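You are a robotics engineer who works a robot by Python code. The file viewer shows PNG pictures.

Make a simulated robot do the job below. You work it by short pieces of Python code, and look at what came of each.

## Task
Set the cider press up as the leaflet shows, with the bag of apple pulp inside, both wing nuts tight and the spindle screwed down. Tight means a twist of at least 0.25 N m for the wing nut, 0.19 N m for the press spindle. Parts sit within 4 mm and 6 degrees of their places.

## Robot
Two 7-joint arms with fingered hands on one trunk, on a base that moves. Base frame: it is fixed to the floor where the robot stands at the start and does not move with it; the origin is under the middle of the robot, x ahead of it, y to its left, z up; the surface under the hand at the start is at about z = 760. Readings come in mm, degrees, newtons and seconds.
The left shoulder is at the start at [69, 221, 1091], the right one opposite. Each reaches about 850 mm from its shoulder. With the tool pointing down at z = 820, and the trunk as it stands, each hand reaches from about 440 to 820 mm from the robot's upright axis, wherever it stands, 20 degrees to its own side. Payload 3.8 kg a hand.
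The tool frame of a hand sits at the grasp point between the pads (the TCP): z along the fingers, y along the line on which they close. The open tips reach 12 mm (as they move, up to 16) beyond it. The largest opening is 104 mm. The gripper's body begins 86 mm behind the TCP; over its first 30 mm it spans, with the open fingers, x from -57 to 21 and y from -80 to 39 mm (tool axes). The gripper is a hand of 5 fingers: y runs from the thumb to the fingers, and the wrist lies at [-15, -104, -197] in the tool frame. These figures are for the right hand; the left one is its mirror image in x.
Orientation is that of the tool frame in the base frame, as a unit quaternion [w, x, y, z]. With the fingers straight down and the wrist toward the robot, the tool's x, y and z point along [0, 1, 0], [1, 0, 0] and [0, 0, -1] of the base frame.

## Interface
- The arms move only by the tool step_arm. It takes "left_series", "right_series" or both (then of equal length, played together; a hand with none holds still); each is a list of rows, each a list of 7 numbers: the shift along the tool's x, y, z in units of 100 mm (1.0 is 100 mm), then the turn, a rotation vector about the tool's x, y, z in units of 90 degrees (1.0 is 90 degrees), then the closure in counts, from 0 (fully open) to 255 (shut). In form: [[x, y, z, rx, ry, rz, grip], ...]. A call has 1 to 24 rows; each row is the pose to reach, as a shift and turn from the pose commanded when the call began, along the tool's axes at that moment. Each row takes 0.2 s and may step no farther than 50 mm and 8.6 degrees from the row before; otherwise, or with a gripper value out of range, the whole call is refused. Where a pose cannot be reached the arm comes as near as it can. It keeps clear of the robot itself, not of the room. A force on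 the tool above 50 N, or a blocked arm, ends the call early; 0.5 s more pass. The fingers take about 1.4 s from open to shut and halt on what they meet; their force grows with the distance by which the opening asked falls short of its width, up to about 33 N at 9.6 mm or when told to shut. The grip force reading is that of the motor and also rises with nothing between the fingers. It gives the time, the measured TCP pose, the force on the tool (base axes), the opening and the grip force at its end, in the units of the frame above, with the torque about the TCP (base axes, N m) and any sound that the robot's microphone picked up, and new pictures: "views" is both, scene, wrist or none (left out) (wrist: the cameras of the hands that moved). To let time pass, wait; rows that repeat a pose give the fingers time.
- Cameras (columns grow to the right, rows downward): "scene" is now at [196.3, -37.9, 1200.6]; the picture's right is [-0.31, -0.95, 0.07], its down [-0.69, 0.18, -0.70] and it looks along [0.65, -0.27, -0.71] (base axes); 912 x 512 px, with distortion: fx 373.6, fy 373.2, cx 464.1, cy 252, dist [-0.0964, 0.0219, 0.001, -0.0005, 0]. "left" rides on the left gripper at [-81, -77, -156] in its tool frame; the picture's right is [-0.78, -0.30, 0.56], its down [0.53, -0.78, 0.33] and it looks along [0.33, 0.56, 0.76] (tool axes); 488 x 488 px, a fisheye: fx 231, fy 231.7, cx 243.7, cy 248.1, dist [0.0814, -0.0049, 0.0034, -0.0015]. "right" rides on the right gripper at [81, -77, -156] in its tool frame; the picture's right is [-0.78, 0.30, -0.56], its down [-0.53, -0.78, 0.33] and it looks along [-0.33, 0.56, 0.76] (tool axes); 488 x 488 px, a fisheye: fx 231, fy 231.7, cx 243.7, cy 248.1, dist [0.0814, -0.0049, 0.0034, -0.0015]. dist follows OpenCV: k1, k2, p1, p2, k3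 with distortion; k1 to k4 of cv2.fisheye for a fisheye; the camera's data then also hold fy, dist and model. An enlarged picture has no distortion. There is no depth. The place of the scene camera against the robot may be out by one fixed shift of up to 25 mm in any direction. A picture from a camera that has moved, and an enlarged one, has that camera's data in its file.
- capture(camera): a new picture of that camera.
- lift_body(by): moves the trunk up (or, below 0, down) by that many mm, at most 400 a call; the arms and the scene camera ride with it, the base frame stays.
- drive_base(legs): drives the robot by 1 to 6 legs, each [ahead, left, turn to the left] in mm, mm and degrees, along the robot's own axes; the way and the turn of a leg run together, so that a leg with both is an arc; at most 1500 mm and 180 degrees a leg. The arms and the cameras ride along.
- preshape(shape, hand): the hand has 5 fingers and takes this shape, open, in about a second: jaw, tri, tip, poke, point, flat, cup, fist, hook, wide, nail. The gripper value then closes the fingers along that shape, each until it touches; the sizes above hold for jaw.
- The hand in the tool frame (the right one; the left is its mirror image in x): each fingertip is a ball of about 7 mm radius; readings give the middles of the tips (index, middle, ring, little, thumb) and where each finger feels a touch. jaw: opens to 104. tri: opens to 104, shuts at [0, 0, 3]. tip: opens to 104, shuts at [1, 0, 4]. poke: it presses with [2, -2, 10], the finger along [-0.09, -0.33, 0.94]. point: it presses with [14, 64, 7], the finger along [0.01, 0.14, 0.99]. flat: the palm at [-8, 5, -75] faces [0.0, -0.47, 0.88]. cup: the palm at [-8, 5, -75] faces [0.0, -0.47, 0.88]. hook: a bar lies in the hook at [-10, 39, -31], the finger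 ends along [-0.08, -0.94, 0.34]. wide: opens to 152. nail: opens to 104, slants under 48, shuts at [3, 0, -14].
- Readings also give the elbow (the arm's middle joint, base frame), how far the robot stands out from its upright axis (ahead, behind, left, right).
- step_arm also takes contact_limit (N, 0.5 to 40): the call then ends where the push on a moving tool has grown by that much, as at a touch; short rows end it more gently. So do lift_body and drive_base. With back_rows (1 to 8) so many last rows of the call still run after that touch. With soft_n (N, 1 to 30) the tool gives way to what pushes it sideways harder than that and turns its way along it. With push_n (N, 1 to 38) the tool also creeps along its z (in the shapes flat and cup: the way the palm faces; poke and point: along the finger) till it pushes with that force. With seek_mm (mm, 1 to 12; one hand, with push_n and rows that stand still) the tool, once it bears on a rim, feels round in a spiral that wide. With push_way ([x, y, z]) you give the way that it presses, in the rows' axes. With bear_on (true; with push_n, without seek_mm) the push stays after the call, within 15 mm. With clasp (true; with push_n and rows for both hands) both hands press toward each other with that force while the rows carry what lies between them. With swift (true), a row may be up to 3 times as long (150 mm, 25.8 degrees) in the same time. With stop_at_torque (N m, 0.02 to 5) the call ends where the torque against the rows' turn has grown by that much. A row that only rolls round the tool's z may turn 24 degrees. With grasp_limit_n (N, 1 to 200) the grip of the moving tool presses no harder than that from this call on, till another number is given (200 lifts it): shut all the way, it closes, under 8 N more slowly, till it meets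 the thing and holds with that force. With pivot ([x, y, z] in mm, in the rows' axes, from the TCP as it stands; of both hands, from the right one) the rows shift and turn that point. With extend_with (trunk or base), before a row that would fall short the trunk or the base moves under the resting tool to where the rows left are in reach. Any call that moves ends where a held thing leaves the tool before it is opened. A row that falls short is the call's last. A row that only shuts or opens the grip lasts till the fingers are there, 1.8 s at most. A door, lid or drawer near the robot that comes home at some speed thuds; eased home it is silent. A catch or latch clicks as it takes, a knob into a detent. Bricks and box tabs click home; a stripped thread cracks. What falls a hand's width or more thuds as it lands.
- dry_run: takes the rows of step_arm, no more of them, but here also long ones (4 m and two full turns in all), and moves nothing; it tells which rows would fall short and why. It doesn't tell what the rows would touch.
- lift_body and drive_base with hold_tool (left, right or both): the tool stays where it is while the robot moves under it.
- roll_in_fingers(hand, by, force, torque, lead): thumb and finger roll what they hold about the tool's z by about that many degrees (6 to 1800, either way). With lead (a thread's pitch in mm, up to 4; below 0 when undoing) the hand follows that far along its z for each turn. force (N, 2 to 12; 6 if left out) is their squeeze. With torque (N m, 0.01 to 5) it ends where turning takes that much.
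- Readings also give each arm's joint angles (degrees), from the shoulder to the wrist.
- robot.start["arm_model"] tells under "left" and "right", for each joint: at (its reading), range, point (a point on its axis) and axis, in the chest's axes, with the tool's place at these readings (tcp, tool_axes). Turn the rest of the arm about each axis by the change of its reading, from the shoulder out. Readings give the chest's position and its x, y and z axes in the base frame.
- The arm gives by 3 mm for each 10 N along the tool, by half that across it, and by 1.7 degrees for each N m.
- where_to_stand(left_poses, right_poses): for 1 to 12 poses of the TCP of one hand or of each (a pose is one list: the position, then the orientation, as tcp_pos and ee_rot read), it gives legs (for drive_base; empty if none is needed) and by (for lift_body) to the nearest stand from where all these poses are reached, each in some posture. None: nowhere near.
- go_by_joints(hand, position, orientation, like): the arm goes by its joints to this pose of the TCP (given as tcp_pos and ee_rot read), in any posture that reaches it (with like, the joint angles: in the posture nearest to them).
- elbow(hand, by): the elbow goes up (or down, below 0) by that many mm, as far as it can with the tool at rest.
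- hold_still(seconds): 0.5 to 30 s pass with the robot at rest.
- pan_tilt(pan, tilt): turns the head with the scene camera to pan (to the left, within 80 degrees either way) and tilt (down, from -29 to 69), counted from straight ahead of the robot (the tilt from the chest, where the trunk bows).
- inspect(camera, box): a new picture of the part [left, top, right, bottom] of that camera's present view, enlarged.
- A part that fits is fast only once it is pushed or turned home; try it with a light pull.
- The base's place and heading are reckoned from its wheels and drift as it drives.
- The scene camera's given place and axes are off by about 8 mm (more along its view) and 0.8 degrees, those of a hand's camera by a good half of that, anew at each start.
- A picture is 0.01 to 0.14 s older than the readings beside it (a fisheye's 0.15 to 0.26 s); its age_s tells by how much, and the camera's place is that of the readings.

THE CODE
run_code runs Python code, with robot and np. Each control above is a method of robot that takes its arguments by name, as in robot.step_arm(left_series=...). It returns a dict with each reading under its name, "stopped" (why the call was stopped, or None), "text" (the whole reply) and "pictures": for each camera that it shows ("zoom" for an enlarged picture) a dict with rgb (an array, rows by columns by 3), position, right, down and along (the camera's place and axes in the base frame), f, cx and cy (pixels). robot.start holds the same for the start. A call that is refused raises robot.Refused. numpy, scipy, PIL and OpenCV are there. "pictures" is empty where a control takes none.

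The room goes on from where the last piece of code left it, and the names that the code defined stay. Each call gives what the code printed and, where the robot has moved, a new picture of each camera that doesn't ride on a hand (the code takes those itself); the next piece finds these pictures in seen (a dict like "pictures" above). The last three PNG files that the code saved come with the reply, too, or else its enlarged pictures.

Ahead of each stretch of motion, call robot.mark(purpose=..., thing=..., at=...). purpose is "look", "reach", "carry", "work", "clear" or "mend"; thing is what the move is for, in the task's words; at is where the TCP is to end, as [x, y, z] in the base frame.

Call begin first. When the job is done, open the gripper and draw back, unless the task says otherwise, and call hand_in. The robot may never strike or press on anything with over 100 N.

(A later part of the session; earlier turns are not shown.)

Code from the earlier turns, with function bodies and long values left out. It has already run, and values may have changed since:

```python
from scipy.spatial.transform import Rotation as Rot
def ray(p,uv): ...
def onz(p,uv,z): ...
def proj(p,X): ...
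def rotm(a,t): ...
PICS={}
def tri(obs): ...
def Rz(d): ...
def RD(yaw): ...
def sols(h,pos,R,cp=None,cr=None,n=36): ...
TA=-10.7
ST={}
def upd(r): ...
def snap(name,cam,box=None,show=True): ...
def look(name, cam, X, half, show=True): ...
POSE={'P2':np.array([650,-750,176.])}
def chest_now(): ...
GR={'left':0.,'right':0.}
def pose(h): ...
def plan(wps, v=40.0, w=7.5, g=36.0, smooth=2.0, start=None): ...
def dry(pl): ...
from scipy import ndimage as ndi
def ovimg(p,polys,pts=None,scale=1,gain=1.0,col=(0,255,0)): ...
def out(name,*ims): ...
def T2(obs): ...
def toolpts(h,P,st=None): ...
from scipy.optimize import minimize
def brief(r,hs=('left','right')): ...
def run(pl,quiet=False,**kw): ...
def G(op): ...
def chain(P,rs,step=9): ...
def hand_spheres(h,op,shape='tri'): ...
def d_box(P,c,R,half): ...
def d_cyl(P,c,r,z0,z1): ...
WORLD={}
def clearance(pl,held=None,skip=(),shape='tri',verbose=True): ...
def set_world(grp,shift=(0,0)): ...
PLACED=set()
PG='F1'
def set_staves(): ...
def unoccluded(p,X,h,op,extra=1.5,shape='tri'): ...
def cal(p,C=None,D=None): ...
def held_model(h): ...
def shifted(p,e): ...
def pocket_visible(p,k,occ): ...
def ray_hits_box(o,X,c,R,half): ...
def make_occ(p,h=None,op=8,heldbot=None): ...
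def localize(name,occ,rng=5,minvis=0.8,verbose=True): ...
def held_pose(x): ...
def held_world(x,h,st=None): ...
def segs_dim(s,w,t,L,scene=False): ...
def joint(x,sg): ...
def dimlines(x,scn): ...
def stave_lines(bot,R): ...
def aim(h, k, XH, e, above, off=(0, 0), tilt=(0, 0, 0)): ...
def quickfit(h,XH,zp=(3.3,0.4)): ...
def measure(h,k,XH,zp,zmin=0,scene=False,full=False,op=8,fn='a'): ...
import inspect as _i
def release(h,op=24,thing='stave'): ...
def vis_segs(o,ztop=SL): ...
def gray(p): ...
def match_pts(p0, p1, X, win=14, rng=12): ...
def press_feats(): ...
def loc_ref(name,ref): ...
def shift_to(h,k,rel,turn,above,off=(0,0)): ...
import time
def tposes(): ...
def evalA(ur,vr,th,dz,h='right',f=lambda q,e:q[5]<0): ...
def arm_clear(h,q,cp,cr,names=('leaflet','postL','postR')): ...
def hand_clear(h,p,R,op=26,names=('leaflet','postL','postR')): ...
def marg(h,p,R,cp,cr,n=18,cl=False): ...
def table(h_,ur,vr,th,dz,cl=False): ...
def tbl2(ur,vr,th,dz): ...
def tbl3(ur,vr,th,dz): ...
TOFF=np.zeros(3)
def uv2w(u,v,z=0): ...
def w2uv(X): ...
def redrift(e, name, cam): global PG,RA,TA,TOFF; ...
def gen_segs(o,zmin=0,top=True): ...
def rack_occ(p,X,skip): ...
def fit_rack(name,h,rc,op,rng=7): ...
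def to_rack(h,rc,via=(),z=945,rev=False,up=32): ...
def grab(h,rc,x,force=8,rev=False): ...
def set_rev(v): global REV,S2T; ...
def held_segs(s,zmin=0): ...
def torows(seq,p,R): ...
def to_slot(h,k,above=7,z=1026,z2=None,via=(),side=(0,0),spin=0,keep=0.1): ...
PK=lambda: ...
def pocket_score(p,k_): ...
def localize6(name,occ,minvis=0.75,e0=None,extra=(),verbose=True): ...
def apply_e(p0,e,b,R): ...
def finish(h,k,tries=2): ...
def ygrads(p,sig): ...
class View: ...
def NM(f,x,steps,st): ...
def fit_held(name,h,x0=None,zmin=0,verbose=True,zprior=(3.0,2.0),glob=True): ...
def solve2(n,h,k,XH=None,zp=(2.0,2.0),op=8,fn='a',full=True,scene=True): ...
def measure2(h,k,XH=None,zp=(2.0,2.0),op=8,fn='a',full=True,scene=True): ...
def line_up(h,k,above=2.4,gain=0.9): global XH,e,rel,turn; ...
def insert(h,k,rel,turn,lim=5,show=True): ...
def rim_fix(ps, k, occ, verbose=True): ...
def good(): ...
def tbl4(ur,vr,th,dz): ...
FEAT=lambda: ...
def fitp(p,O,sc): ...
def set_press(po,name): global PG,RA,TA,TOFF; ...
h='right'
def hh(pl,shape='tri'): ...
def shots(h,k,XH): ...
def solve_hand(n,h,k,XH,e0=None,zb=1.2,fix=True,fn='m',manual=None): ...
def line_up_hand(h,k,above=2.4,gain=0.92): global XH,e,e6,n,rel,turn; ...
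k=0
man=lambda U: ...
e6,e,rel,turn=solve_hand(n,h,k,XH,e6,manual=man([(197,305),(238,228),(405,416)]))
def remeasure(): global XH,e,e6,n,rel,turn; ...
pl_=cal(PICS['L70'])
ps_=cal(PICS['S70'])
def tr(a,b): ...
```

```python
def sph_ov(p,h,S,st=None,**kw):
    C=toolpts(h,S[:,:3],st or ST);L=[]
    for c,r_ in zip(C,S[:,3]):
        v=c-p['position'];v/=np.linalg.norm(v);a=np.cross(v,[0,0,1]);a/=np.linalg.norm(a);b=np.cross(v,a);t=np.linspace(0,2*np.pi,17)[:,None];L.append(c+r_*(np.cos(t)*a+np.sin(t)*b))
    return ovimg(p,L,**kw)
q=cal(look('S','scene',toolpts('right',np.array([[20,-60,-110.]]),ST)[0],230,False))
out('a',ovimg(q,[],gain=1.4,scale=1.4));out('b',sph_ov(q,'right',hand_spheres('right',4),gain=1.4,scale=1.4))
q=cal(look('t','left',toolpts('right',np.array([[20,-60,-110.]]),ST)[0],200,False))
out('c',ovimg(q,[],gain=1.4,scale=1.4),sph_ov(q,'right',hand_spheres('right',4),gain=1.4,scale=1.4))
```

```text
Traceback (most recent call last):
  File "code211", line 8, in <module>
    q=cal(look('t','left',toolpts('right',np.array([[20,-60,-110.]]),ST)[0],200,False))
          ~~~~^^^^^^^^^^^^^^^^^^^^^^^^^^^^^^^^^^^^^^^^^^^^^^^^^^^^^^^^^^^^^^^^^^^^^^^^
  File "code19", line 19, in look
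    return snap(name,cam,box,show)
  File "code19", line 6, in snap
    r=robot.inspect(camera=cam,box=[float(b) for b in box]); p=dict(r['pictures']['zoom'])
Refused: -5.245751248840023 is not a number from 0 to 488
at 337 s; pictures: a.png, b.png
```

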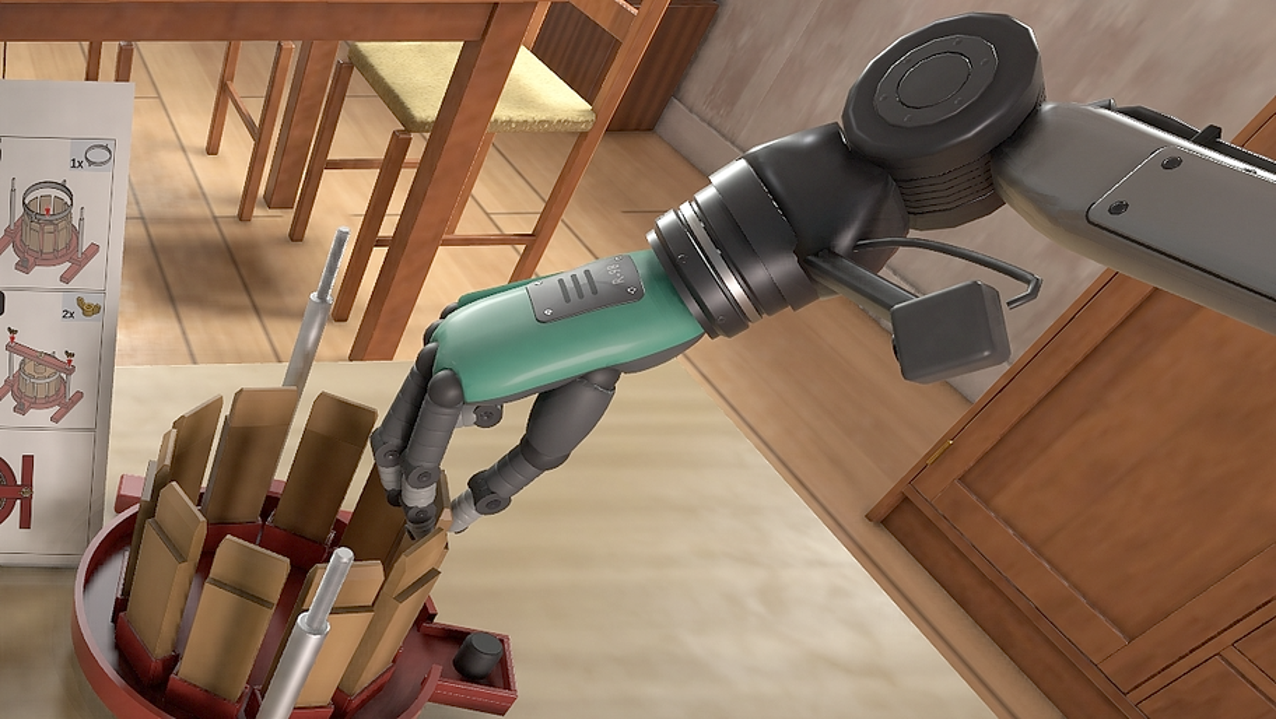

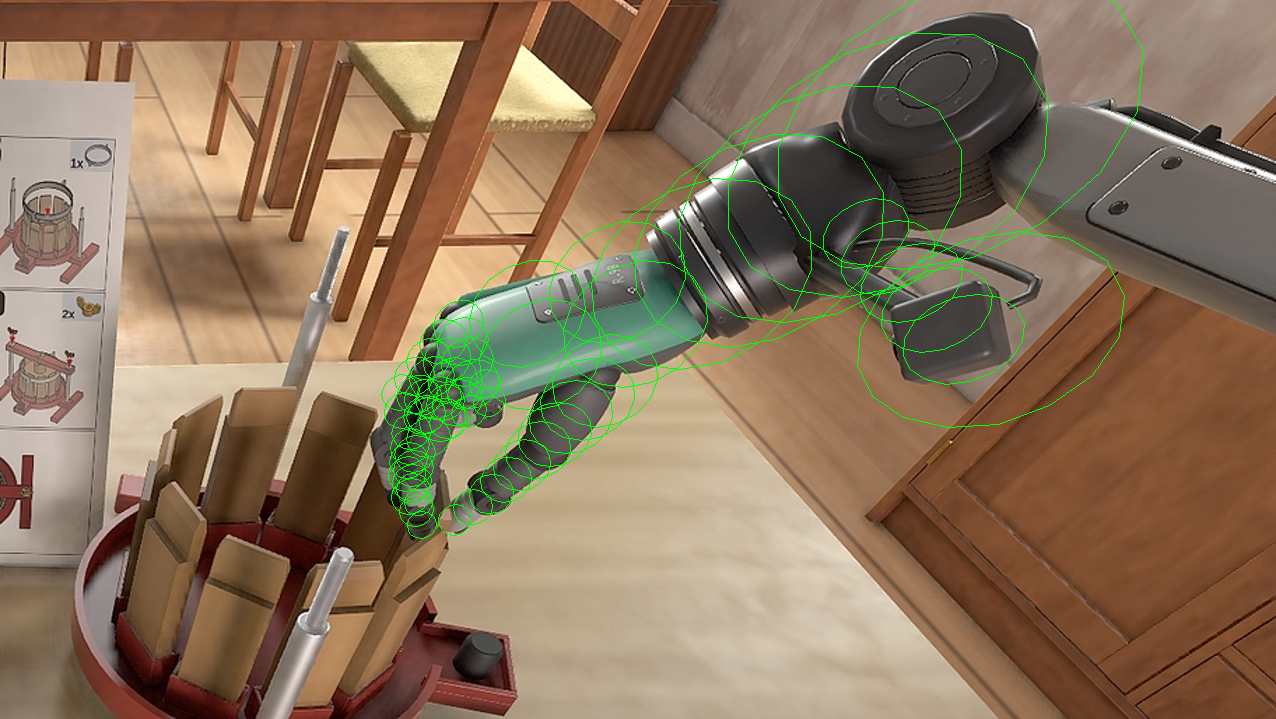

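```python
_hs0=hand_spheres
def hand_spheres(h,op,shape='tri'):
    t=op/2+7;S=[]
    long_={'tri':(9,-9),'jaw':(6,-11,-27,-43),'tip':(2,),'nail':(2,)}[shape];curl={'tri':(-26,-42),'jaw':(),'tip':(-9,-26,-42),'nail':(-9,-26,-42)}[shape]
    for x in long_:
        xk={9:13,-9:-9,2:13,6:12,-11:-9,-27:-29,-43:-47}[x];up=15*(x==-43)
        S+=chain([(x,t,3-up),(x,t*0.85+13,-13-up),((x+xk)/2,t*0.6+24,-38-up),(xk,22,-82)],[7,8.5,9,11])
    for x in curl:
        dz=-9*(x==-42);S+=chain([(x+3,-5,-64+dz*.6),(x+2,-6,-48+dz),(x-2,14,-38+dz),(x-4,20,-82+dz*.5)],[7,8.5,9,11])
    S+=chain([(1,-t,3),(1,-t*0.85-11,-17),(3,-t*0.5-25,-58),(4,-35,-88)],[7.5,9.5,13,15])
    for x in(-38,-15,3): S+=chain([(x,8,-94),(x*0.8-3,-45,-122)],[19,21],15)
    S+=chain([(-15,-58,-138),(-15,-85,-170),(-15,-104,-197)],[36,38,44],20)
    S+=chain([(15,-85,-168),(80,-86,-168)],[11,10],15)+[[86,-86,-168,21],[92,-98,-188,10],[55,-92,-186,8]]
    S=np.array(S,float)
    if h=='left': S[:,0]*=-1
    return S
def d_seg2(P,a,b,r):
    t=np.clip((P-a)@(b-a)/((b-a)@(b-a)),0,1);return np.linalg.norm(P-a-t[:,None]*(b-a),axis=1)-r
_sw=set_world
def set_world(grp,shift=(0,0)):
    _sw(grp,shift)
    WORLD['spindle']=lambda P:np.min([d_cyl(P,uv2w(485,31),13,760,882),d_seg2(P,uv2w(438,31,868),uv2w(535,31,868),8.5),d_cyl(P,uv2w(485,31),16,760,800)],0)
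    WORLD['tub']=lambda P:d_box(P,uv2w(540,521,808),Rz(TA),np.array([230,200,48]))
set_world(PG)
HC=np.array([492,178.]);LUG=97
def RR(yaw,psi,phi,rho): return RD(yaw+psi)@rotm([1,0,0],np.radians(phi))@rotm([0,1,0],np.radians(rho))
def hoop_hands(c,ang,z,a):
    # c: hoop centre (base), ang: heading of the closing line; a: offsets right (3), left (3)
    return {'right':(np.r_[c[:2],z]+Rz(ang)@[0,-LUG,0],RR(ang,*a[:3])),'left':(np.r_[c[:2],z]+Rz(ang)@[0,LUG,0],RR(ang,*a[3:]))}
SPH={h_:np.r_[hand_spheres(h_,8,'tip'),hand_spheres(h_,26,'tip')[:22]] for h_ in('left','right')}
def pick_clear(a,c=None,ang=None):
    H=hoop_hands(uv2w(*HC) if c is None else c,TA+1.3 if ang is None else ang,783,a);W={h_:H[h_][0]+SPH[h_][:,:3]@H[h_][1].T for h_ in H}
    hhd=(np.linalg.norm(W['left'][:,None]-W['right'][None],axis=2)-SPH['left'][:,3][:,None]-SPH['right'][:,3][None]).min()
    return np.array([hhd,(WORLD['spindle'](W['right'])-SPH['right'][:,3]).min(),(WORLD['tub'](W['left'])-SPH['left'][:,3]).min()])
print(pick_clear(np.zeros(6)))
rng=np.random.default_rng(0);res=[]
for lim in(10,15,20):
    res=[]
    for it in range(12):
        f=lambda a:-np.min(pick_clear(a)-[8,0,0])+sum(max(0,np.hypot(a[i],a[i+1])-lim)*10 for i in(0,3))+0.01*np.abs(a).sum()
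        s=minimize(f,rng.uniform(-1,1,6)*[12,12,25,12,12,25],method='Nelder-Mead',options=dict(maxfev=700));res.append((s.fun,s.x))
    for f_,a in sorted(res,key=lambda r:r[0])[:3]: print(lim,np.round(a),np.round(pick_clear(a)))
```

```text
[-20.   -17.3   -9.35]
10 [ -7.   7. -14. -10.   2.   8.] [10.  3.  3.]
10 [  5.  -2. -12.  -2.  10.   8.] [8. 0. 0.]
10 [  6.  -4. -11.  10.   1.  10.] [ 7. -1. -1.]
15 [ 15.   0. -14.   0.  14.  14.] [13.  5.  5.]
15 [  3.  15. -10.   1.  -2.  12.] [12.  4.  4.]
15 [ 11. -10. -16.   4.   1.  12.] [10.  2.  2.]
20 [  4.  20. -14.  -7.  -9.  18.] [19. 13. 11.]
20 [ 19.   6. -13.  -9. -17.  17.] [17. 10.  9.]
20 [18.  9. -7.  9. 13. 16.] [12.  4.  4.]
at 337 s; pictures: none, as the robot has not moved
```

```python
HD=dict(ri=80.,ro=84.,h=20.,lt=3.5,ll=106.)
def hoop_segs(D=HD,o=None):
    # hoop axes: origin at the middle of its top face, y along the lugs
    S=[];a=np.radians(np.arange(0,361,15)+7.5*0)
    for r_ in(D['ri'],D['ro']):
        for a0,a1 in zip(a[:-1],a[1:]):
            for t0,t1 in((0,.5),(.5,1)): S.append(tuple((r_*np.cos(b),r_*np.sin(b),0) for b in(a0+(a1-a0)*t0,a0+(a1-a0)*t1)))
    L=[]
    for s in(1,-1): L+=[((D['lt'],s*(D['ro']+1),0),(D['lt'],s*D['ll'],0)),((-D['lt'],s*(D['ro']+1),0),(-D['lt'],s*D['ll'],0)),((-D['lt'],s*D['ll'],0),(D['lt'],s*D['ll'],0))]
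    return S,L
def hoop_lines(c,R,D=HD):
    t=np.linspace(0,2*np.pi,73);L=[np.c_[r_*np.cos(t),r_*np.sin(t),0*t+z] for r_,z in((D['ri'],0),(D['ro'],0),(D['ro'],-D['h']))]
    for s in(1,-1):
        for z in(0,-D['h']): L.append(np.array([(D['lt'],s*D['ro'],z),(D['lt'],s*D['ll'],z),(-D['lt'],s*D['ll'],z),(-D['lt'],s*D['ro'],z)]))
    return [c+l@R.T for l in L]
def ring_pts(D=HD):
    t=np.radians(np.arange(0,360,4.));U=np.c_[np.cos(t),np.sin(t),0*t];rm=(D['ri']+D['ro'])/2;w=(D['ro']-D['ri'])/2
    C=[U*rm];N=[U];W=[np.full(len(t),w)]
    for s in(1,-1):
        y=np.linspace(D['ro']+3,D['ll']-2,8)*s;C.append(np.c_[0*y,y,0*y]);N.append(np.tile([1.,0,0],(8,1)));W.append(np.full(8,D['lt']))
    return np.concatenate(C),np.concatenate(N),np.concatenate(W)
def band_score(p,g,c,R,C,N,W,dl=0.9):
    S=lambda P:ndi.map_coordinates(g,proj(p,c+P@R.T)[:,::-1].T,order=1,mode='nearest')
    return sum(np.tanh(2*(S(C+s*N*(W-dl)[:,None])-S(C+s*N*(W+dl)[:,None]))).mean() for s in(1,-1))/2
p=cal(PICS['S61']);g=ndi.gaussian_filter(gray(p),1.5)
def f(x):
    D=dict(HD,ri=x[3],ro=x[4],lt=x[5]);return -band_score(p,g,np.r_[x[:2],786.5],Rz(x[2]),*ring_pts(D))
c0=uv2w(492,178);best_=min([(f(np.r_[c0[:2]+[a,b],TA+1.3,80,84,3.5]),a,b) for a in range(-12,13) for b in range(-12,13)])
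x=np.r_[c0[:2]+best_[1:],TA+1.3,80,84,3.5]
for i in range(2): s=NM(f,x,[1,1,1,1,1,.5],0.7);x=s.x
print(x,s.fun,w2uv(np.r_[x[:2],0]),x[2]-TA);HD.update(ri=x[3],ro=x[4],lt=x[5])
out('a',ovimg(p,hoop_lines(np.r_[x[:2],786.5],Rz(x[2])),scale=1.5,gain=1.3))
out('b',*[ovimg(cal(PICS[n_]),hoop_lines(np.r_[x[:2],786.5],Rz(x[2])),scale=.75,gain=1.3) for n_ in('S61l','S61r')])
```

```text
[522.2   94.06  -9.31  80.14  83.72   3.17] -0.8532876968383789 [497.61 183.42   0.  ] 0.8092194061513549
at 337 s; pictures: a.png, b.png
```

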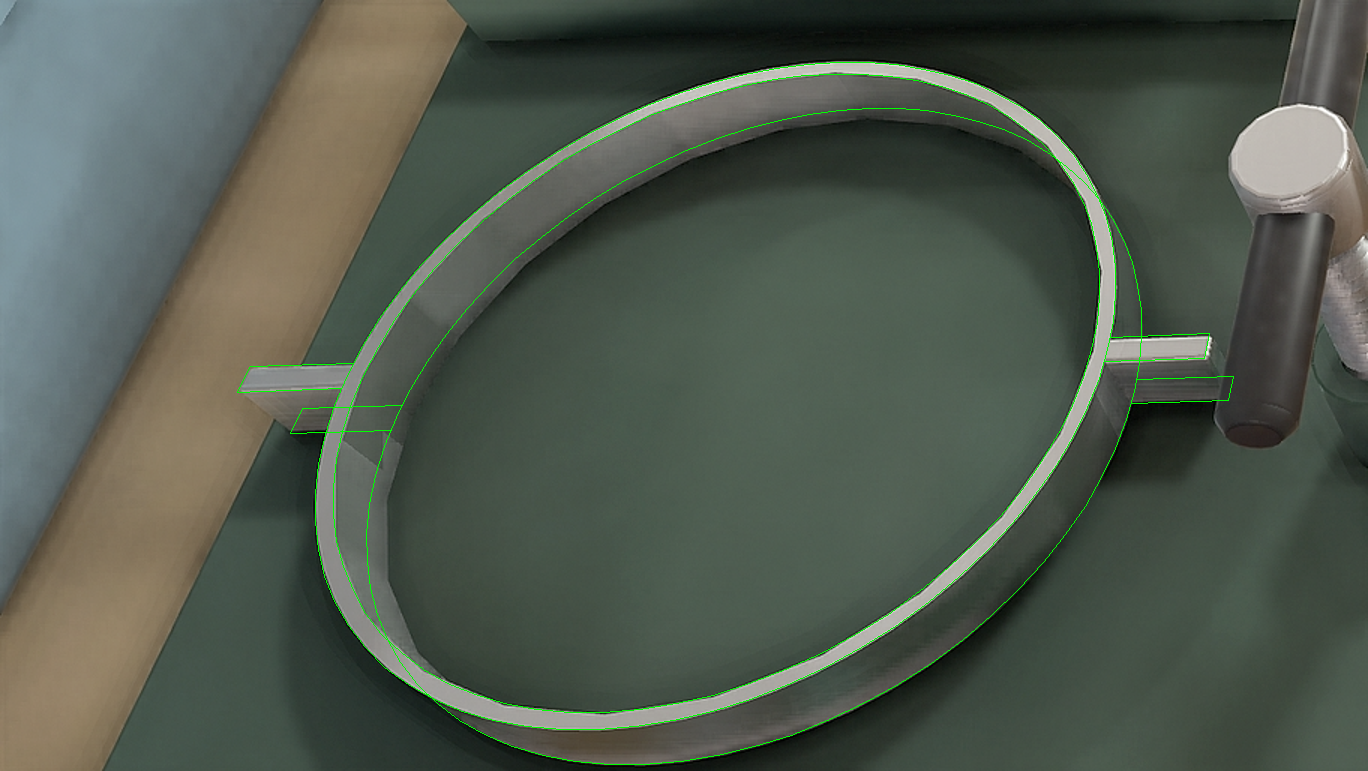

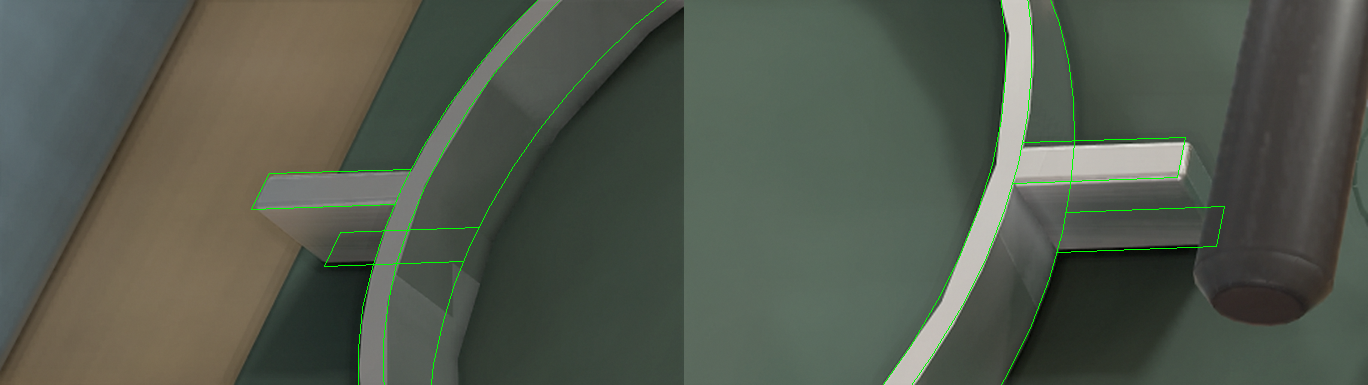

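```python
HD['lt']=3.0;HC0=np.r_[x[:2],786.5];HA=x[2]
def set_world(grp,shift=(0,0)):
    _sw(grp,shift)
    WORLD['spindle']=lambda P:np.min([d_cyl(P,uv2w(488,35),13,760,880),d_seg2(P,uv2w(441,35,867),uv2w(538,35,867),8.5),d_cyl(P,uv2w(488,35),16,760,800)],0)
    WORLD['tub']=lambda P:d_box(P,uv2w(540,526,806),Rz(TA),np.array([230,200,48]))
set_world(PG)
PZ=-7.5;PR=98.   # pinch: below the top, from the centre
def lughand(h,c,Rh,rho,ang):
    # TCP that pinches the lug of a hoop at c,Rh; rho: the hand's top leans to the left by so much
    s=1 if h=='left' else -1;R=RD(ang)@rotm([0,1,0],np.radians(-rho))
    return c+Rh@[0,s*PR,PZ]-R@[0,-1.5,3.5],R
def tilted(tilt,shift):
    Rh=Rz(HA)@rotm([1,0,0],np.radians(tilt));piv=HC0+Rz(HA)@[0,-106+shift,-20];return piv+Rh@[0,106,20],Rh
def rep(H,tag=''):
    W={h_:H[h_][0]+SPH[h_][:,:3]@H[h_][1].T for h_ in H};o={}
    if len(H)==2: o['hh']=(np.linalg.norm(W['left'][:,None]-W['right'][None],axis=2)-SPH['left'][:,3][:,None]-SPH['right'][:,3][None]).min()
    for h_ in H:
        dd={n_:(f_(W[h_])-SPH[h_][:,3]).min() for n_,f_ in WORLD.items()};n_=min(dd,key=dd.get);o[h_[0]+'-'+n_]=dd[n_]
        o[h_[0]+'m']=max([s[2] for s in sols(h_,*H[h_],*chest_now(),48) if s[0][5]<0 and s[0][2]<10],default=-1)
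    print(tag,{k_:int(v) for k_,v in o.items()})
for rho in(-15,-20,-25):
    print(rho,[int(min((WORLD['tub'](lughand('left',HC0,Rz(HA),rho,HA)[0]+[0,0,z_]+SPH['left'][:,:3]@lughand('left',HC0,Rz(HA),rho,HA)[1].T)-SPH['left'][:,3]))) for z_ in(0,15,30,45,60)])
for tilt,sh,rl,rr_ in((20,35,14,0),(20,30,16,3),(22,30,20,5),(18,30,14,0)):
    c_,Rh=tilted(tilt,sh);H={'left':lughand('left',c_,Rh,rl,HA),'right':lughand('right',c_,Rh,rr_,HA)};rep(H,(tilt,sh,rl,rr_))
    print('   right sweep',[int(min(WORLD['spindle'](H['right'][0]+[0,0,z_]+SPH['right'][:,:3]@H['right'][1].T)-SPH['right'][:,3])) for z_ in(0,20,40,60,80)])
AF=POSE[PG][2]+90
for rl,rr_ in((34,20),(24,10),(14,0),(7,-7)):
    for z_ in(922,965):
        c_=np.r_[POSE[PG][:2],z_];rep({'left':lughand('left',c_,Rz(AF),rl,AF),'right':lughand('right',c_,Rz(AF),rr_,AF)},(rl,rr_,z_))
```

```text
-15 [5, 5, 12, 23, 33]
-20 [11, 11, 17, 28, 37]
-25 [16, 17, 23, 32, 38]
(20, 35, 14, 0) {'hh': 50, 'l-tub': 16, 'lm': 40, 'r-spindle': 12, 'rm': 21}
   right sweep [12, 17, 19, 24, 36]
(20, 30, 16, 3) {'hh': 53, 'l-tub': 17, 'lm': 41, 'r-spindle': 13, 'rm': 20}
   right sweep [13, 16, 17, 24, 36]
(22, 30, 20, 5) {'hh': 65, 'l-tub': 20, 'lm': 42, 'r-spindle': 16, 'rm': 19}
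   right sweep [16, 18, 19, 26, 38]
(18, 30, 14, 0) {'hh': 46, 'l-tub': 11, 'lm': 40, 'r-spindle': 7, 'rm': 22}
   right sweep [7, 13, 15, 21, 33]
(34, 20, 922) {'hh': 50, 'l-placed': 7, 'lm': 22, 'r-placed': 2, 'rm': 27}
(34, 20, 965) {'hh': 50, 'l-placed': 29, 'lm': 23, 'r-placed': 27, 'rm': 26}
(24, 10, 922) {'hh': 36, 'l-placed': 7, 'lm': 19, 'r-placed': 5, 'rm': 25}
(24, 10, 965) {'hh': 36, 'l-placed': 28, 'lm': 20, 'r-placed': 28, 'rm': 24}
(14, 0, 922) {'hh': 27, 'l-placed': 7, 'lm': 15, 'r-placed': 6, 'rm': 24}
(14, 0, 965) {'hh': 27, 'l-placed': 28, 'lm': 16, 'r-placed': 28, 'rm': 23}
(7, -7, 922) {'hh': 25, 'l-placed': 7, 'lm': 12, 'r-placed': 7, 'rm': 24}
(7, -7, 965) {'hh': 25, 'l-placed': 28, 'lm': 12, 'r-placed': 28, 'rm': 23}
at 337 s; pictures: none, as the robot has not moved
```

```python
release('right',20)
p,R=pose('right')
r=run(plan([{'right':(p+[0,0,34],R,G(28)),'v':30},{'right':(p+[0,10,115],RD(48),G(40))}],v=45,w=8.1,smooth=1.5),quiet=True)
robot.mark(purpose='reach',thing='hoop',at=list(lughand('left',HC0,Rz(HA),-22,HA)[0]))
try: r=upd(robot.preshape(shape='tip',hand='both'))
except robot.Refused as ex:
    print(ex);r=upd(robot.preshape(shape='tip',hand='left'));r=upd(robot.preshape(shape='tip',hand='right'))
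GR['left']=GR['right']=0;brief(r);print(ST['left_fingertips'],ST['right_fingertips'])
pL,RL=lughand('left',HC0,Rz(HA),-22,HA)
pl=plan([{'right':(uv2w(600,-230,1035),RD(20),G(40)),'left':(pL+[0,-25,110],RD(HA)@rotm([0,1,0],np.radians(14)),G(50))},{'right':(uv2w(540,-70,1000),RD(HA),G(30)),'left':(pL-RL[:,2]*36,RL,G(26))}],v=42,w=7.5,smooth=1.5)
clearance(pl,shape='tip');hh(pl,'tip');rr=dry(pl)
```

```text
no such shape or hand
t=342.2 stopped=None
 left: [529.3 212.2 933.9] yaw -18.0 z[ 0.  0. -1.] F[-0.1, -0.5, -0.1] T[0.02, 0.01, -0.03] open 98.2 gf 0.0 q[ 41  78 -35 114  73 -57  13] elb[ 132  390 1117]
 right: [ 535.9 -467.1 1029.9] yaw 48.3 z[ 0.01  0.   -1.  ] F[-0.3, -0.7, -0.1] T[0.02, 0.01, 0.02] open 96.3 gf 0.0 q[ 63  83 -43 100 107 -71 -32] elb[ 164 -625 1151]
[[-1.2, 58.0, 2.7], [9.0, -3.4, -46.4], [25.3, -6.5, -55.2], [35.8, -8.2, -62.3], [-0.2, -59.2, 2.1]] [[0.7, 56.8, 3.7], [-8.8, -4.0, -44.0], [-24.7, -6.4, -55.0], [-35.2, -8.0, -62.2], [-0.4, -59.0, 1.7]]
clear: l-tub 33@11[ 44  14 -47] | r-postL 68@5[  1 -31   3] | l-spindle 87@11[ -86  -86 -168] | r-placed 95@2[  1 -51   3] | l-beam 109@11[ -1 -28 -17]
hands apart 193@10
11 rows; every row is in reach
left fingertips at the last pose, as now bent (base frame): [[595.0, 166.0, 813.0], [532.0, 166.0, 863.0], [531.0, 179.0, 876.0], [531.0, 186.0, 887.0], [480.0, 184.0, 814.0]]
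right fingertips at the last pose, as now bent (base frame): [[576.0, -171.0, 997.0], [516.0, -170.0, 1047.0], [510.0, -185.0, 1055.0], [507.0, -196.0, 1062.0], [463.0, -152.0, 998.0]]
at 343 s; pictures: scene
```

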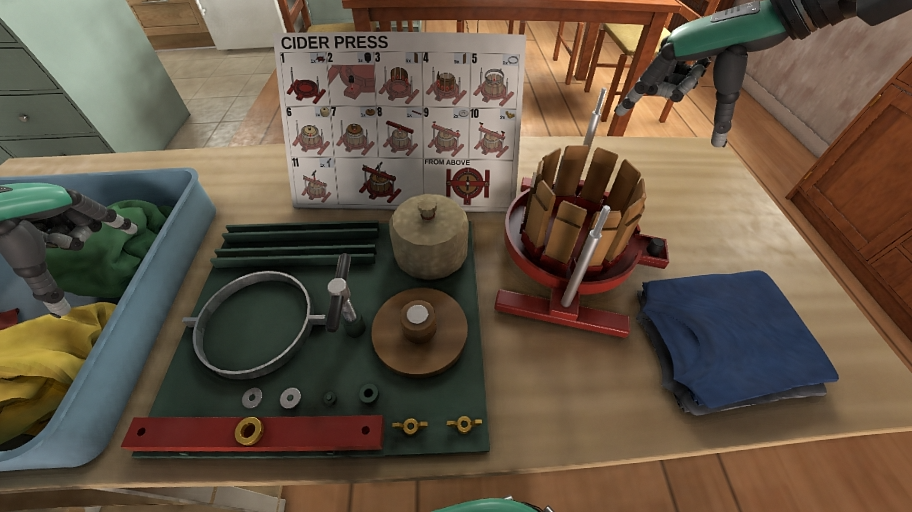

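```python
r=run(pl);time.sleep(0.3)
def fit_hoop(name,h,c0,R0,op=26,rng=10,free_tilt=False,others=(),wz=2.0,dl=0.9,sig=0.8,verbose=True):
    p=cal(PICS[name]);g=ndi.gaussian_filter(gray(p),sig);C,N,W=ring_pts();X=c0+C@R0.T;uv=proj(p,X);H_,W_=g.shape
    ok=(uv[:,0]>10)&(uv[:,0]<W_-10)&(uv[:,1]>10)&(uv[:,1]<H_-10)
    for h_,op_ in((h,op),)+tuple(others):
        if h_: ok&=unoccluded(p,X,h_,op_,6,'tip')
    C,N,W=C[ok],N[ok],W[ok]
    P=lambda x:(c0+x[:3],Rot.from_rotvec(np.radians([x[4],x[5],x[3]])).as_matrix()@R0)
    tl=4. if free_tilt else 0.6
    f=lambda x,dl_:-band_score(p,g,*P(x),C,N,W,dl_)+0.01*((x[2]/(3*wz))**2+(x[4]/tl)**2+(x[5]/tl)**2)
    gr=np.arange(-rng,rng+.1,1.);L=sorted([(f(np.array([a,b,z_,0,0,0.]),1.5),a,b,z_) for a in gr for b in gr for z_ in(-6,0,6)]);res=[]
    for l in L[:4]:
        x=np.array([*l[1:],0,0,0.])
        for dl_,st_ in((1.5,1.0),(dl,0.5),(dl,0.25)): s=NM(lambda x:f(x,dl_),x,[1,1,2,1,tl/2,tl/2],st_);x=s.x
        res.append((s.fun,x))
    f_,x=min(res,key=lambda a:a[0])
    if verbose: print(name,'hoop fit',x,'score %.2f'%-f_,len(C))
    return P(x)
look('L71',"left",HC0+Rz(HA)@[0,15,0],125,False);cL,RhL=fit_hoop('L71','left',HC0,Rz(HA))
look('L71z',"left",HC0+Rz(HA)@[0,95,5],45,False);q=look('S','scene',HC0+Rz(HA)@[0,95,20],90,False)
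out('a',ovimg(cal(PICS['L71']),hoop_lines(cL,RhL),gain=1.3,scale=1.4),ovimg(cal(PICS['L71z']),hoop_lines(cL,RhL),pts=toolpts('left',np.array(ST['left_fingertips']),ST),gain=1.3,scale=1.4))
out('b',ovimg(cal(q),hoop_lines(cL,RhL),pts=toolpts('left',np.array(ST['left_fingertips']),ST),gain=1.3))
```

```text
t=347.6 stopped=None
 left: [539.2 174.7 814.2] yaw -9.5 z[ 0.06  0.37 -0.93] F[0.1, 0.5, 0.0] T[0.0, 0.01, -0.02] open 25.6 gf 0.1 q[ 38  59 -51 115  20 -70  36] elb[ 173  344 1028]
 right: [ 520.9 -164.3 1000.2] yaw -9.8 z[-0.01 -0.   -1.  ] F[0.7, 0.9, -0.3] T[0.03, -0.04, 0.01] open 29.4 gf 0.0 q[  77   33  -65  118   43 -108   79] elb[ 346 -466 1090]
L71 hoop fit [-3.23 -5.77  2.19 -0.41  0.09  0.01] score 0.79 100
at 348 s; pictures: scene, a.png, b.png
```

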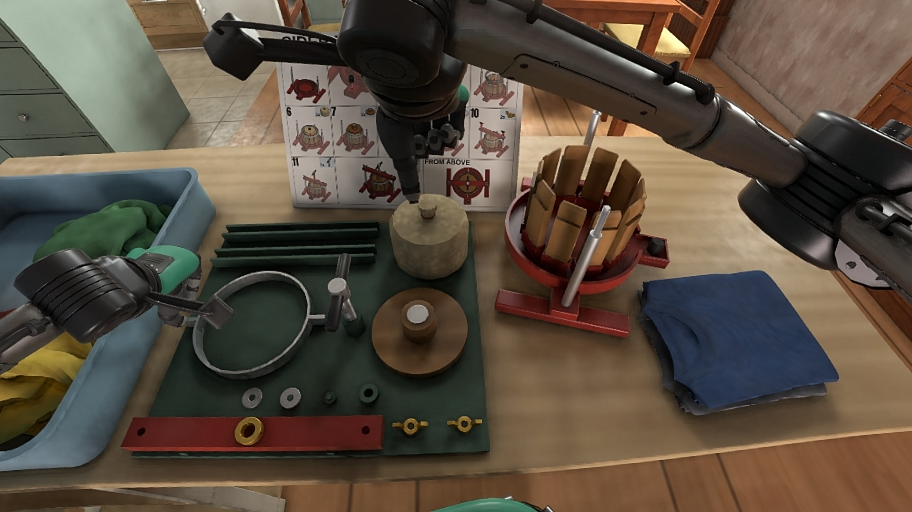

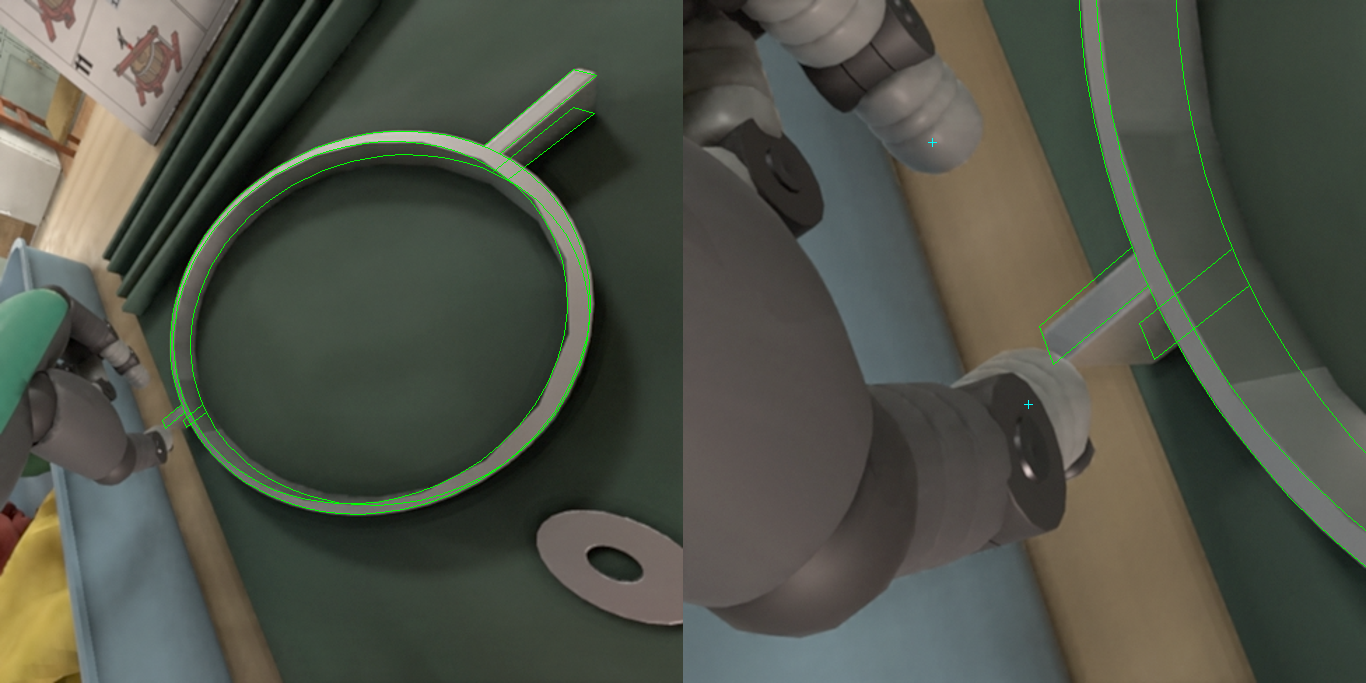

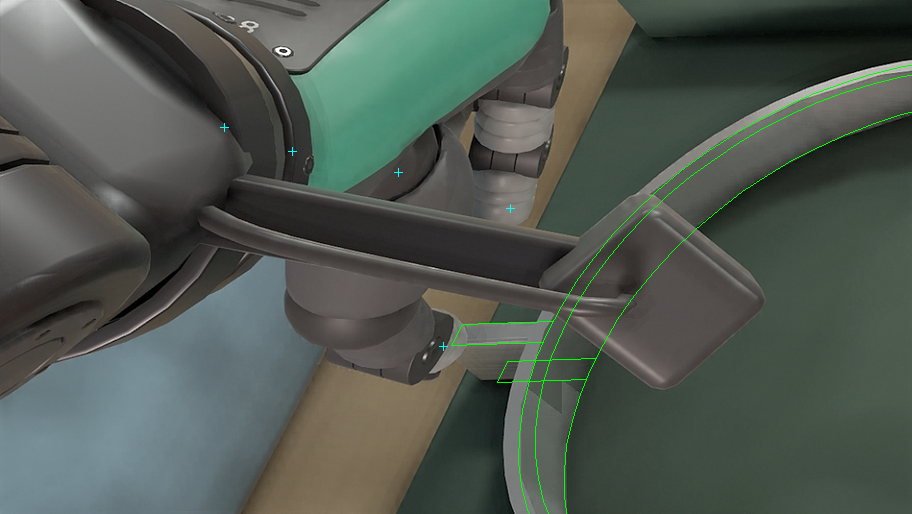

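```python
pL,RL=lughand('left',cL,RhL,-22,HA-0.4)
robot.mark(purpose='reach',thing='hoop',at=list(pL))
r=run(plan([{'left':(pL-RL[:,2]*18,RL,G(24))},{'left':(pL,RL,G(20))}],v=14,smooth=1),quiet=True)
r=upd(robot.step_arm(left_series=[[0,0,0,0,0,0,255]],views='none',grasp_limit_n=12));GR['left']=255;brief(r,['left']);print(ST['left_fingertips'])
time.sleep(0.3);look('L72',"left",HC0+Rz(HA)@[0,15,0],125,False);cL2,RhL2=fit_hoop('L72','left',cL,RhL,op=8,rng=4)
look('L72z',"left",cL+RhL@[0,95,-5],40,False);q=look('S','scene',HC0+Rz(HA)@[0,95,10],70,False)
print('pinch in hoop axes',[(toolpts('left',np.array([t_]),ST)[0]-cL2)@RhL2 for t_ in ST['left_touch'] if t_])
out('a',ovimg(cal(PICS['L72z']),hoop_lines(cL2,RhL2),gain=1.3),ovimg(q,[],gain=1.3))
```

```text
t=351.1 stopped=None
 left: [538.2 182.8 785.8] yaw -9.5 z[ 0.06  0.36 -0.93] F[-0.3, -0.3, 1.0] T[-0.04, 0.0, 0.02] open 3.5 gf 12.3 q[ 35  59 -52 112  18 -66  37] elb[ 169  345 1026]
 {'left_mean force': [-0.1, 0.03, 0.15], 'left_touch': [[-1.3, 1.2, 4.3], None, None, None, [-0.6, -5.5, 2.3]], 'right_mean force': [0.18, -0.03, -0.15]}
[[-1.7, 6.3, 3.7], [7.8, -2.6, -57.0], [25.4, -7.1, -63.8], [35.8, -6.8, -68.4], [-0.3, -10.2, 2.1]]
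L72 hoop fit [ 0.01  0.74  1.38 -0.43 -0.05 -0.03] score 0.71 96
pinch in hoop axes [array([ 3.59, 96.06, -8.84]), array([-3.11, 95.9 , -6.71])]
at 351 s; pictures: scene, a.png
```

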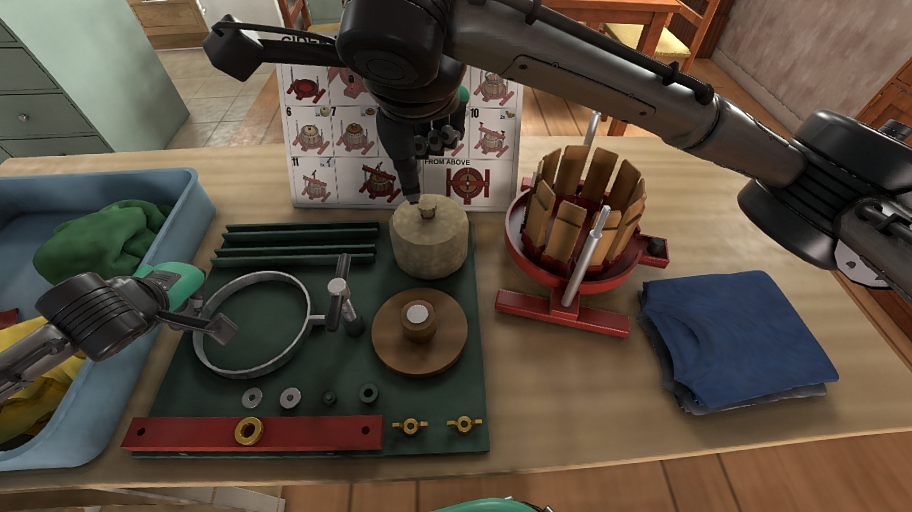

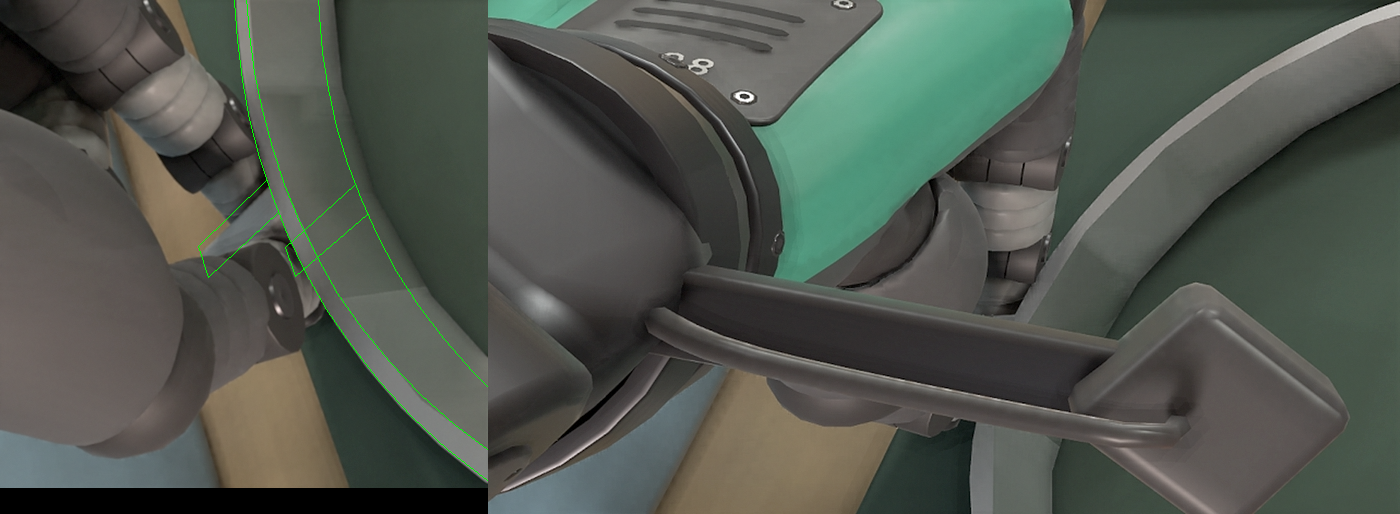

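```python
p0,R0=pose('left');pin=np.array([-0.8,-2.2,3.2])
def leftwp(tilt,shift,rho):
    c_,Rh=tilted(tilt,shift);a=c_+Rh@[0,96,-7.8]-(HC0+Rz(HA)@[0,96,-7.8]);R=Rot.from_rotvec(Rz(HA)@[np.radians(-(rho+22)),0,0]).as_matrix()@R0
    return p0+R0@pin+a-R@pin,R,None
print(leftwp(16,8,-14)[1][:,2],R0[:,2])
pl=plan([{'left':leftwp(4,0,-22),'v':8},{'left':leftwp(10,2,-21)},{'left':leftwp(17,10,-14)}],v=16,w=5,smooth=1);clearance(pl,(6,),shape='tip')
robot.mark(purpose='carry',thing='hoop',at=list(pl['left'][-1][0]))
r=run(pl);print(ST['left_fingertips'])
time.sleep(0.3);q=look('S','scene',HC0+Rz(HA)@[0,20,20],150,False);look('L73',"left",HC0+Rz(HA)@[0,25,30],110,False)
out('a',ovimg(cal(PICS['L73']),hoop_lines(tilted(17,10)[0]+cL2-HC0,tilted(17,10)[1]),gain=1.3),ovimg(cal(q),hoop_lines(*tilted(17,10)),gain=1.3))
```

```text
[ 0.04  0.23 -0.97] [ 0.06  0.36 -0.93]
clear: l-tub 20@1[ 44  14 -47] | l-spindle 80@1[ -86  -86 -168] | l-beam 107@1[ -86  -86 -168] | l-plate 171@1[ -86  -86 -168] | l-bag 216@1[ -86  -86 -168]
t=353.3 stopped=None
 left: [535.9 180.1 844.3] yaw -9.5 z[ 0.03  0.24 -0.97] F[0.4, -0.7, -1.6] T[0.03, -0.02, 0.02] open 3.2 gf 11.9 q[ 39  65 -47 117  34 -66  35] elb[ 164  365 1055]
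 {'left_touch': [[-2.0, 1.4, 4.0], None, None, None, [0.2, -4.8, 2.7]]}
[[-1.7, 6.3, 3.7], [7.4, -2.7, -57.7], [24.4, -4.8, -64.2], [36.5, -6.0, -70.9], [-0.3, -10.2, 2.1]]
at 353 s; pictures: scene, a.png
```

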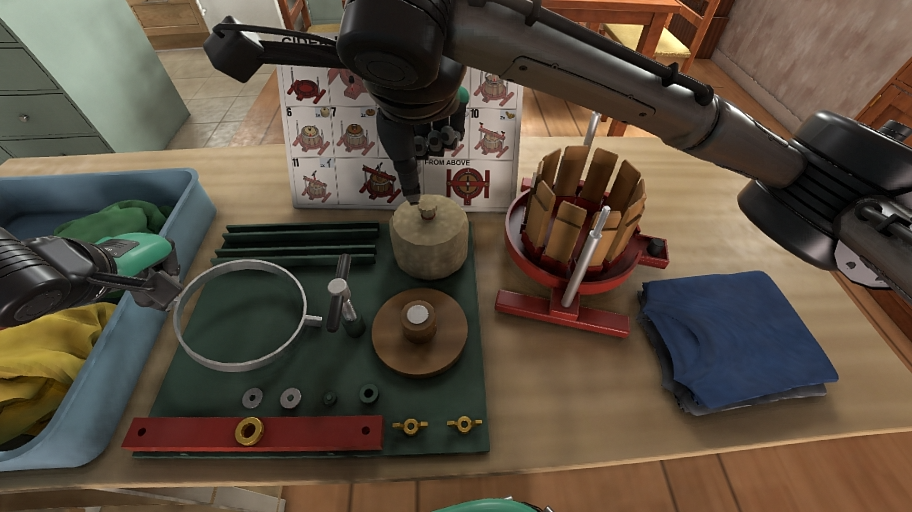

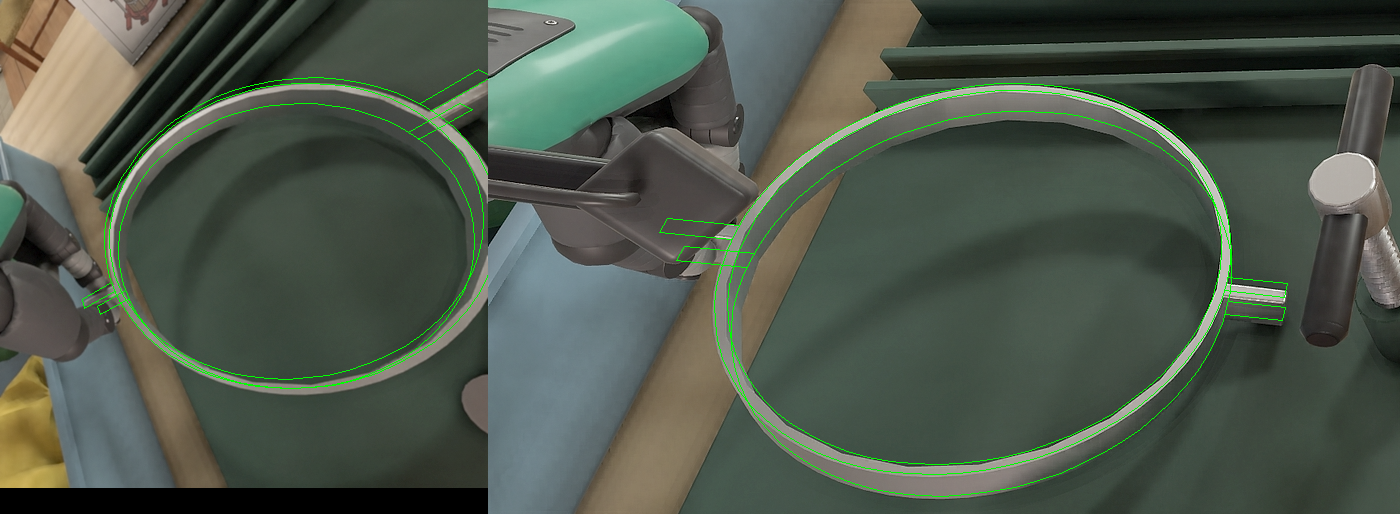

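```python
cT,RhT=tilted(21,33);pR,RR_=lughand('right',cT,RhT,3,HA);pR=pR+[-3,-2,4]
pl=plan([{'left':leftwp(20.5,18,2),'right':(pR+uv2w(15,-70,175)-TOFF,RR_,G(28))},{'left':leftwp(21,33,18),'right':(pR+[0,4,120],RR_,G(26))},{'right':(pR+[0,2,34],RR_,G(26)),'v':30}],v=42,w=6,smooth=1.5)
cl=clearance(pl,(8,),shape='tip');c2=hh(pl,'tip');rr=dry(pl)
assert cl>8 and c2>25 and 'every row is in reach' in rr['text']
robot.mark(purpose='reach',thing='hoop',at=list(pR))
r=run(pl);print(ST['left_fingertips'],ST['left_touch'])
time.sleep(0.3);look('R74',"right",cT+RhT@[0,-25,0],112,False);cR,RhR=fit_hoop('R74','right',cT,RhT,free_tilt=True,others=(('left',8),))
look('R74z',"right",cR+RhR@[0,-95,5],45,False);q=look('S','scene',cT+RhT@[0,-50,30],150,False)
out('a',ovimg(cal(PICS['R74']),hoop_lines(cR,RhR),gain=1.3,scale=1.4),ovimg(cal(PICS['R74z']),hoop_lines(cR,RhR),pts=toolpts('right',np.array(ST['right_fingertips']),ST),gain=1.3,scale=1.4))
out('b',ovimg(cal(q),hoop_lines(cR,RhR),pts=toolpts('right',np.array(ST['right_fingertips']),ST),gain=1.3))
```

```text
clear: r-spindle 20@10[-42   4 -52] | l-tub 21@8[ 28  14 -38] | r-plate 107@10[-44  14 -47] | r-bag 110@10[-44  14 -47] | r-beam 118@10[  1 -20 -17]
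hands apart 13@6
10 rows; every row is in reach
left fingertips at the last pose, as now bent (base frame): [[546.0, 197.0, 854.0], [541.0, 227.0, 910.0], [542.0, 246.0, 911.0], [544.0, 259.0, 912.0], [530.0, 202.0, 855.0]]
right fingertips at the last pose, as now bent (base frame): [[531.0, 23.0, 819.0], [504.0, 21.0, 870.0], [499.0, 6.0, 879.0], [496.0, -4.0, 885.0], [487.0, 31.0, 819.0]]
Traceback (most recent call last):
  File "code219", line 4, in <module>
    assert cl>8 and c2>25 and 'every row is in reach' in rr['text']
           ^^^^^^^^^^^^^^^^^^^^^^^^^^^^^^^^^^^^^^^^^^^^^^^^^^^^^^^^
AssertionError
at 353 s; pictures: scene
```

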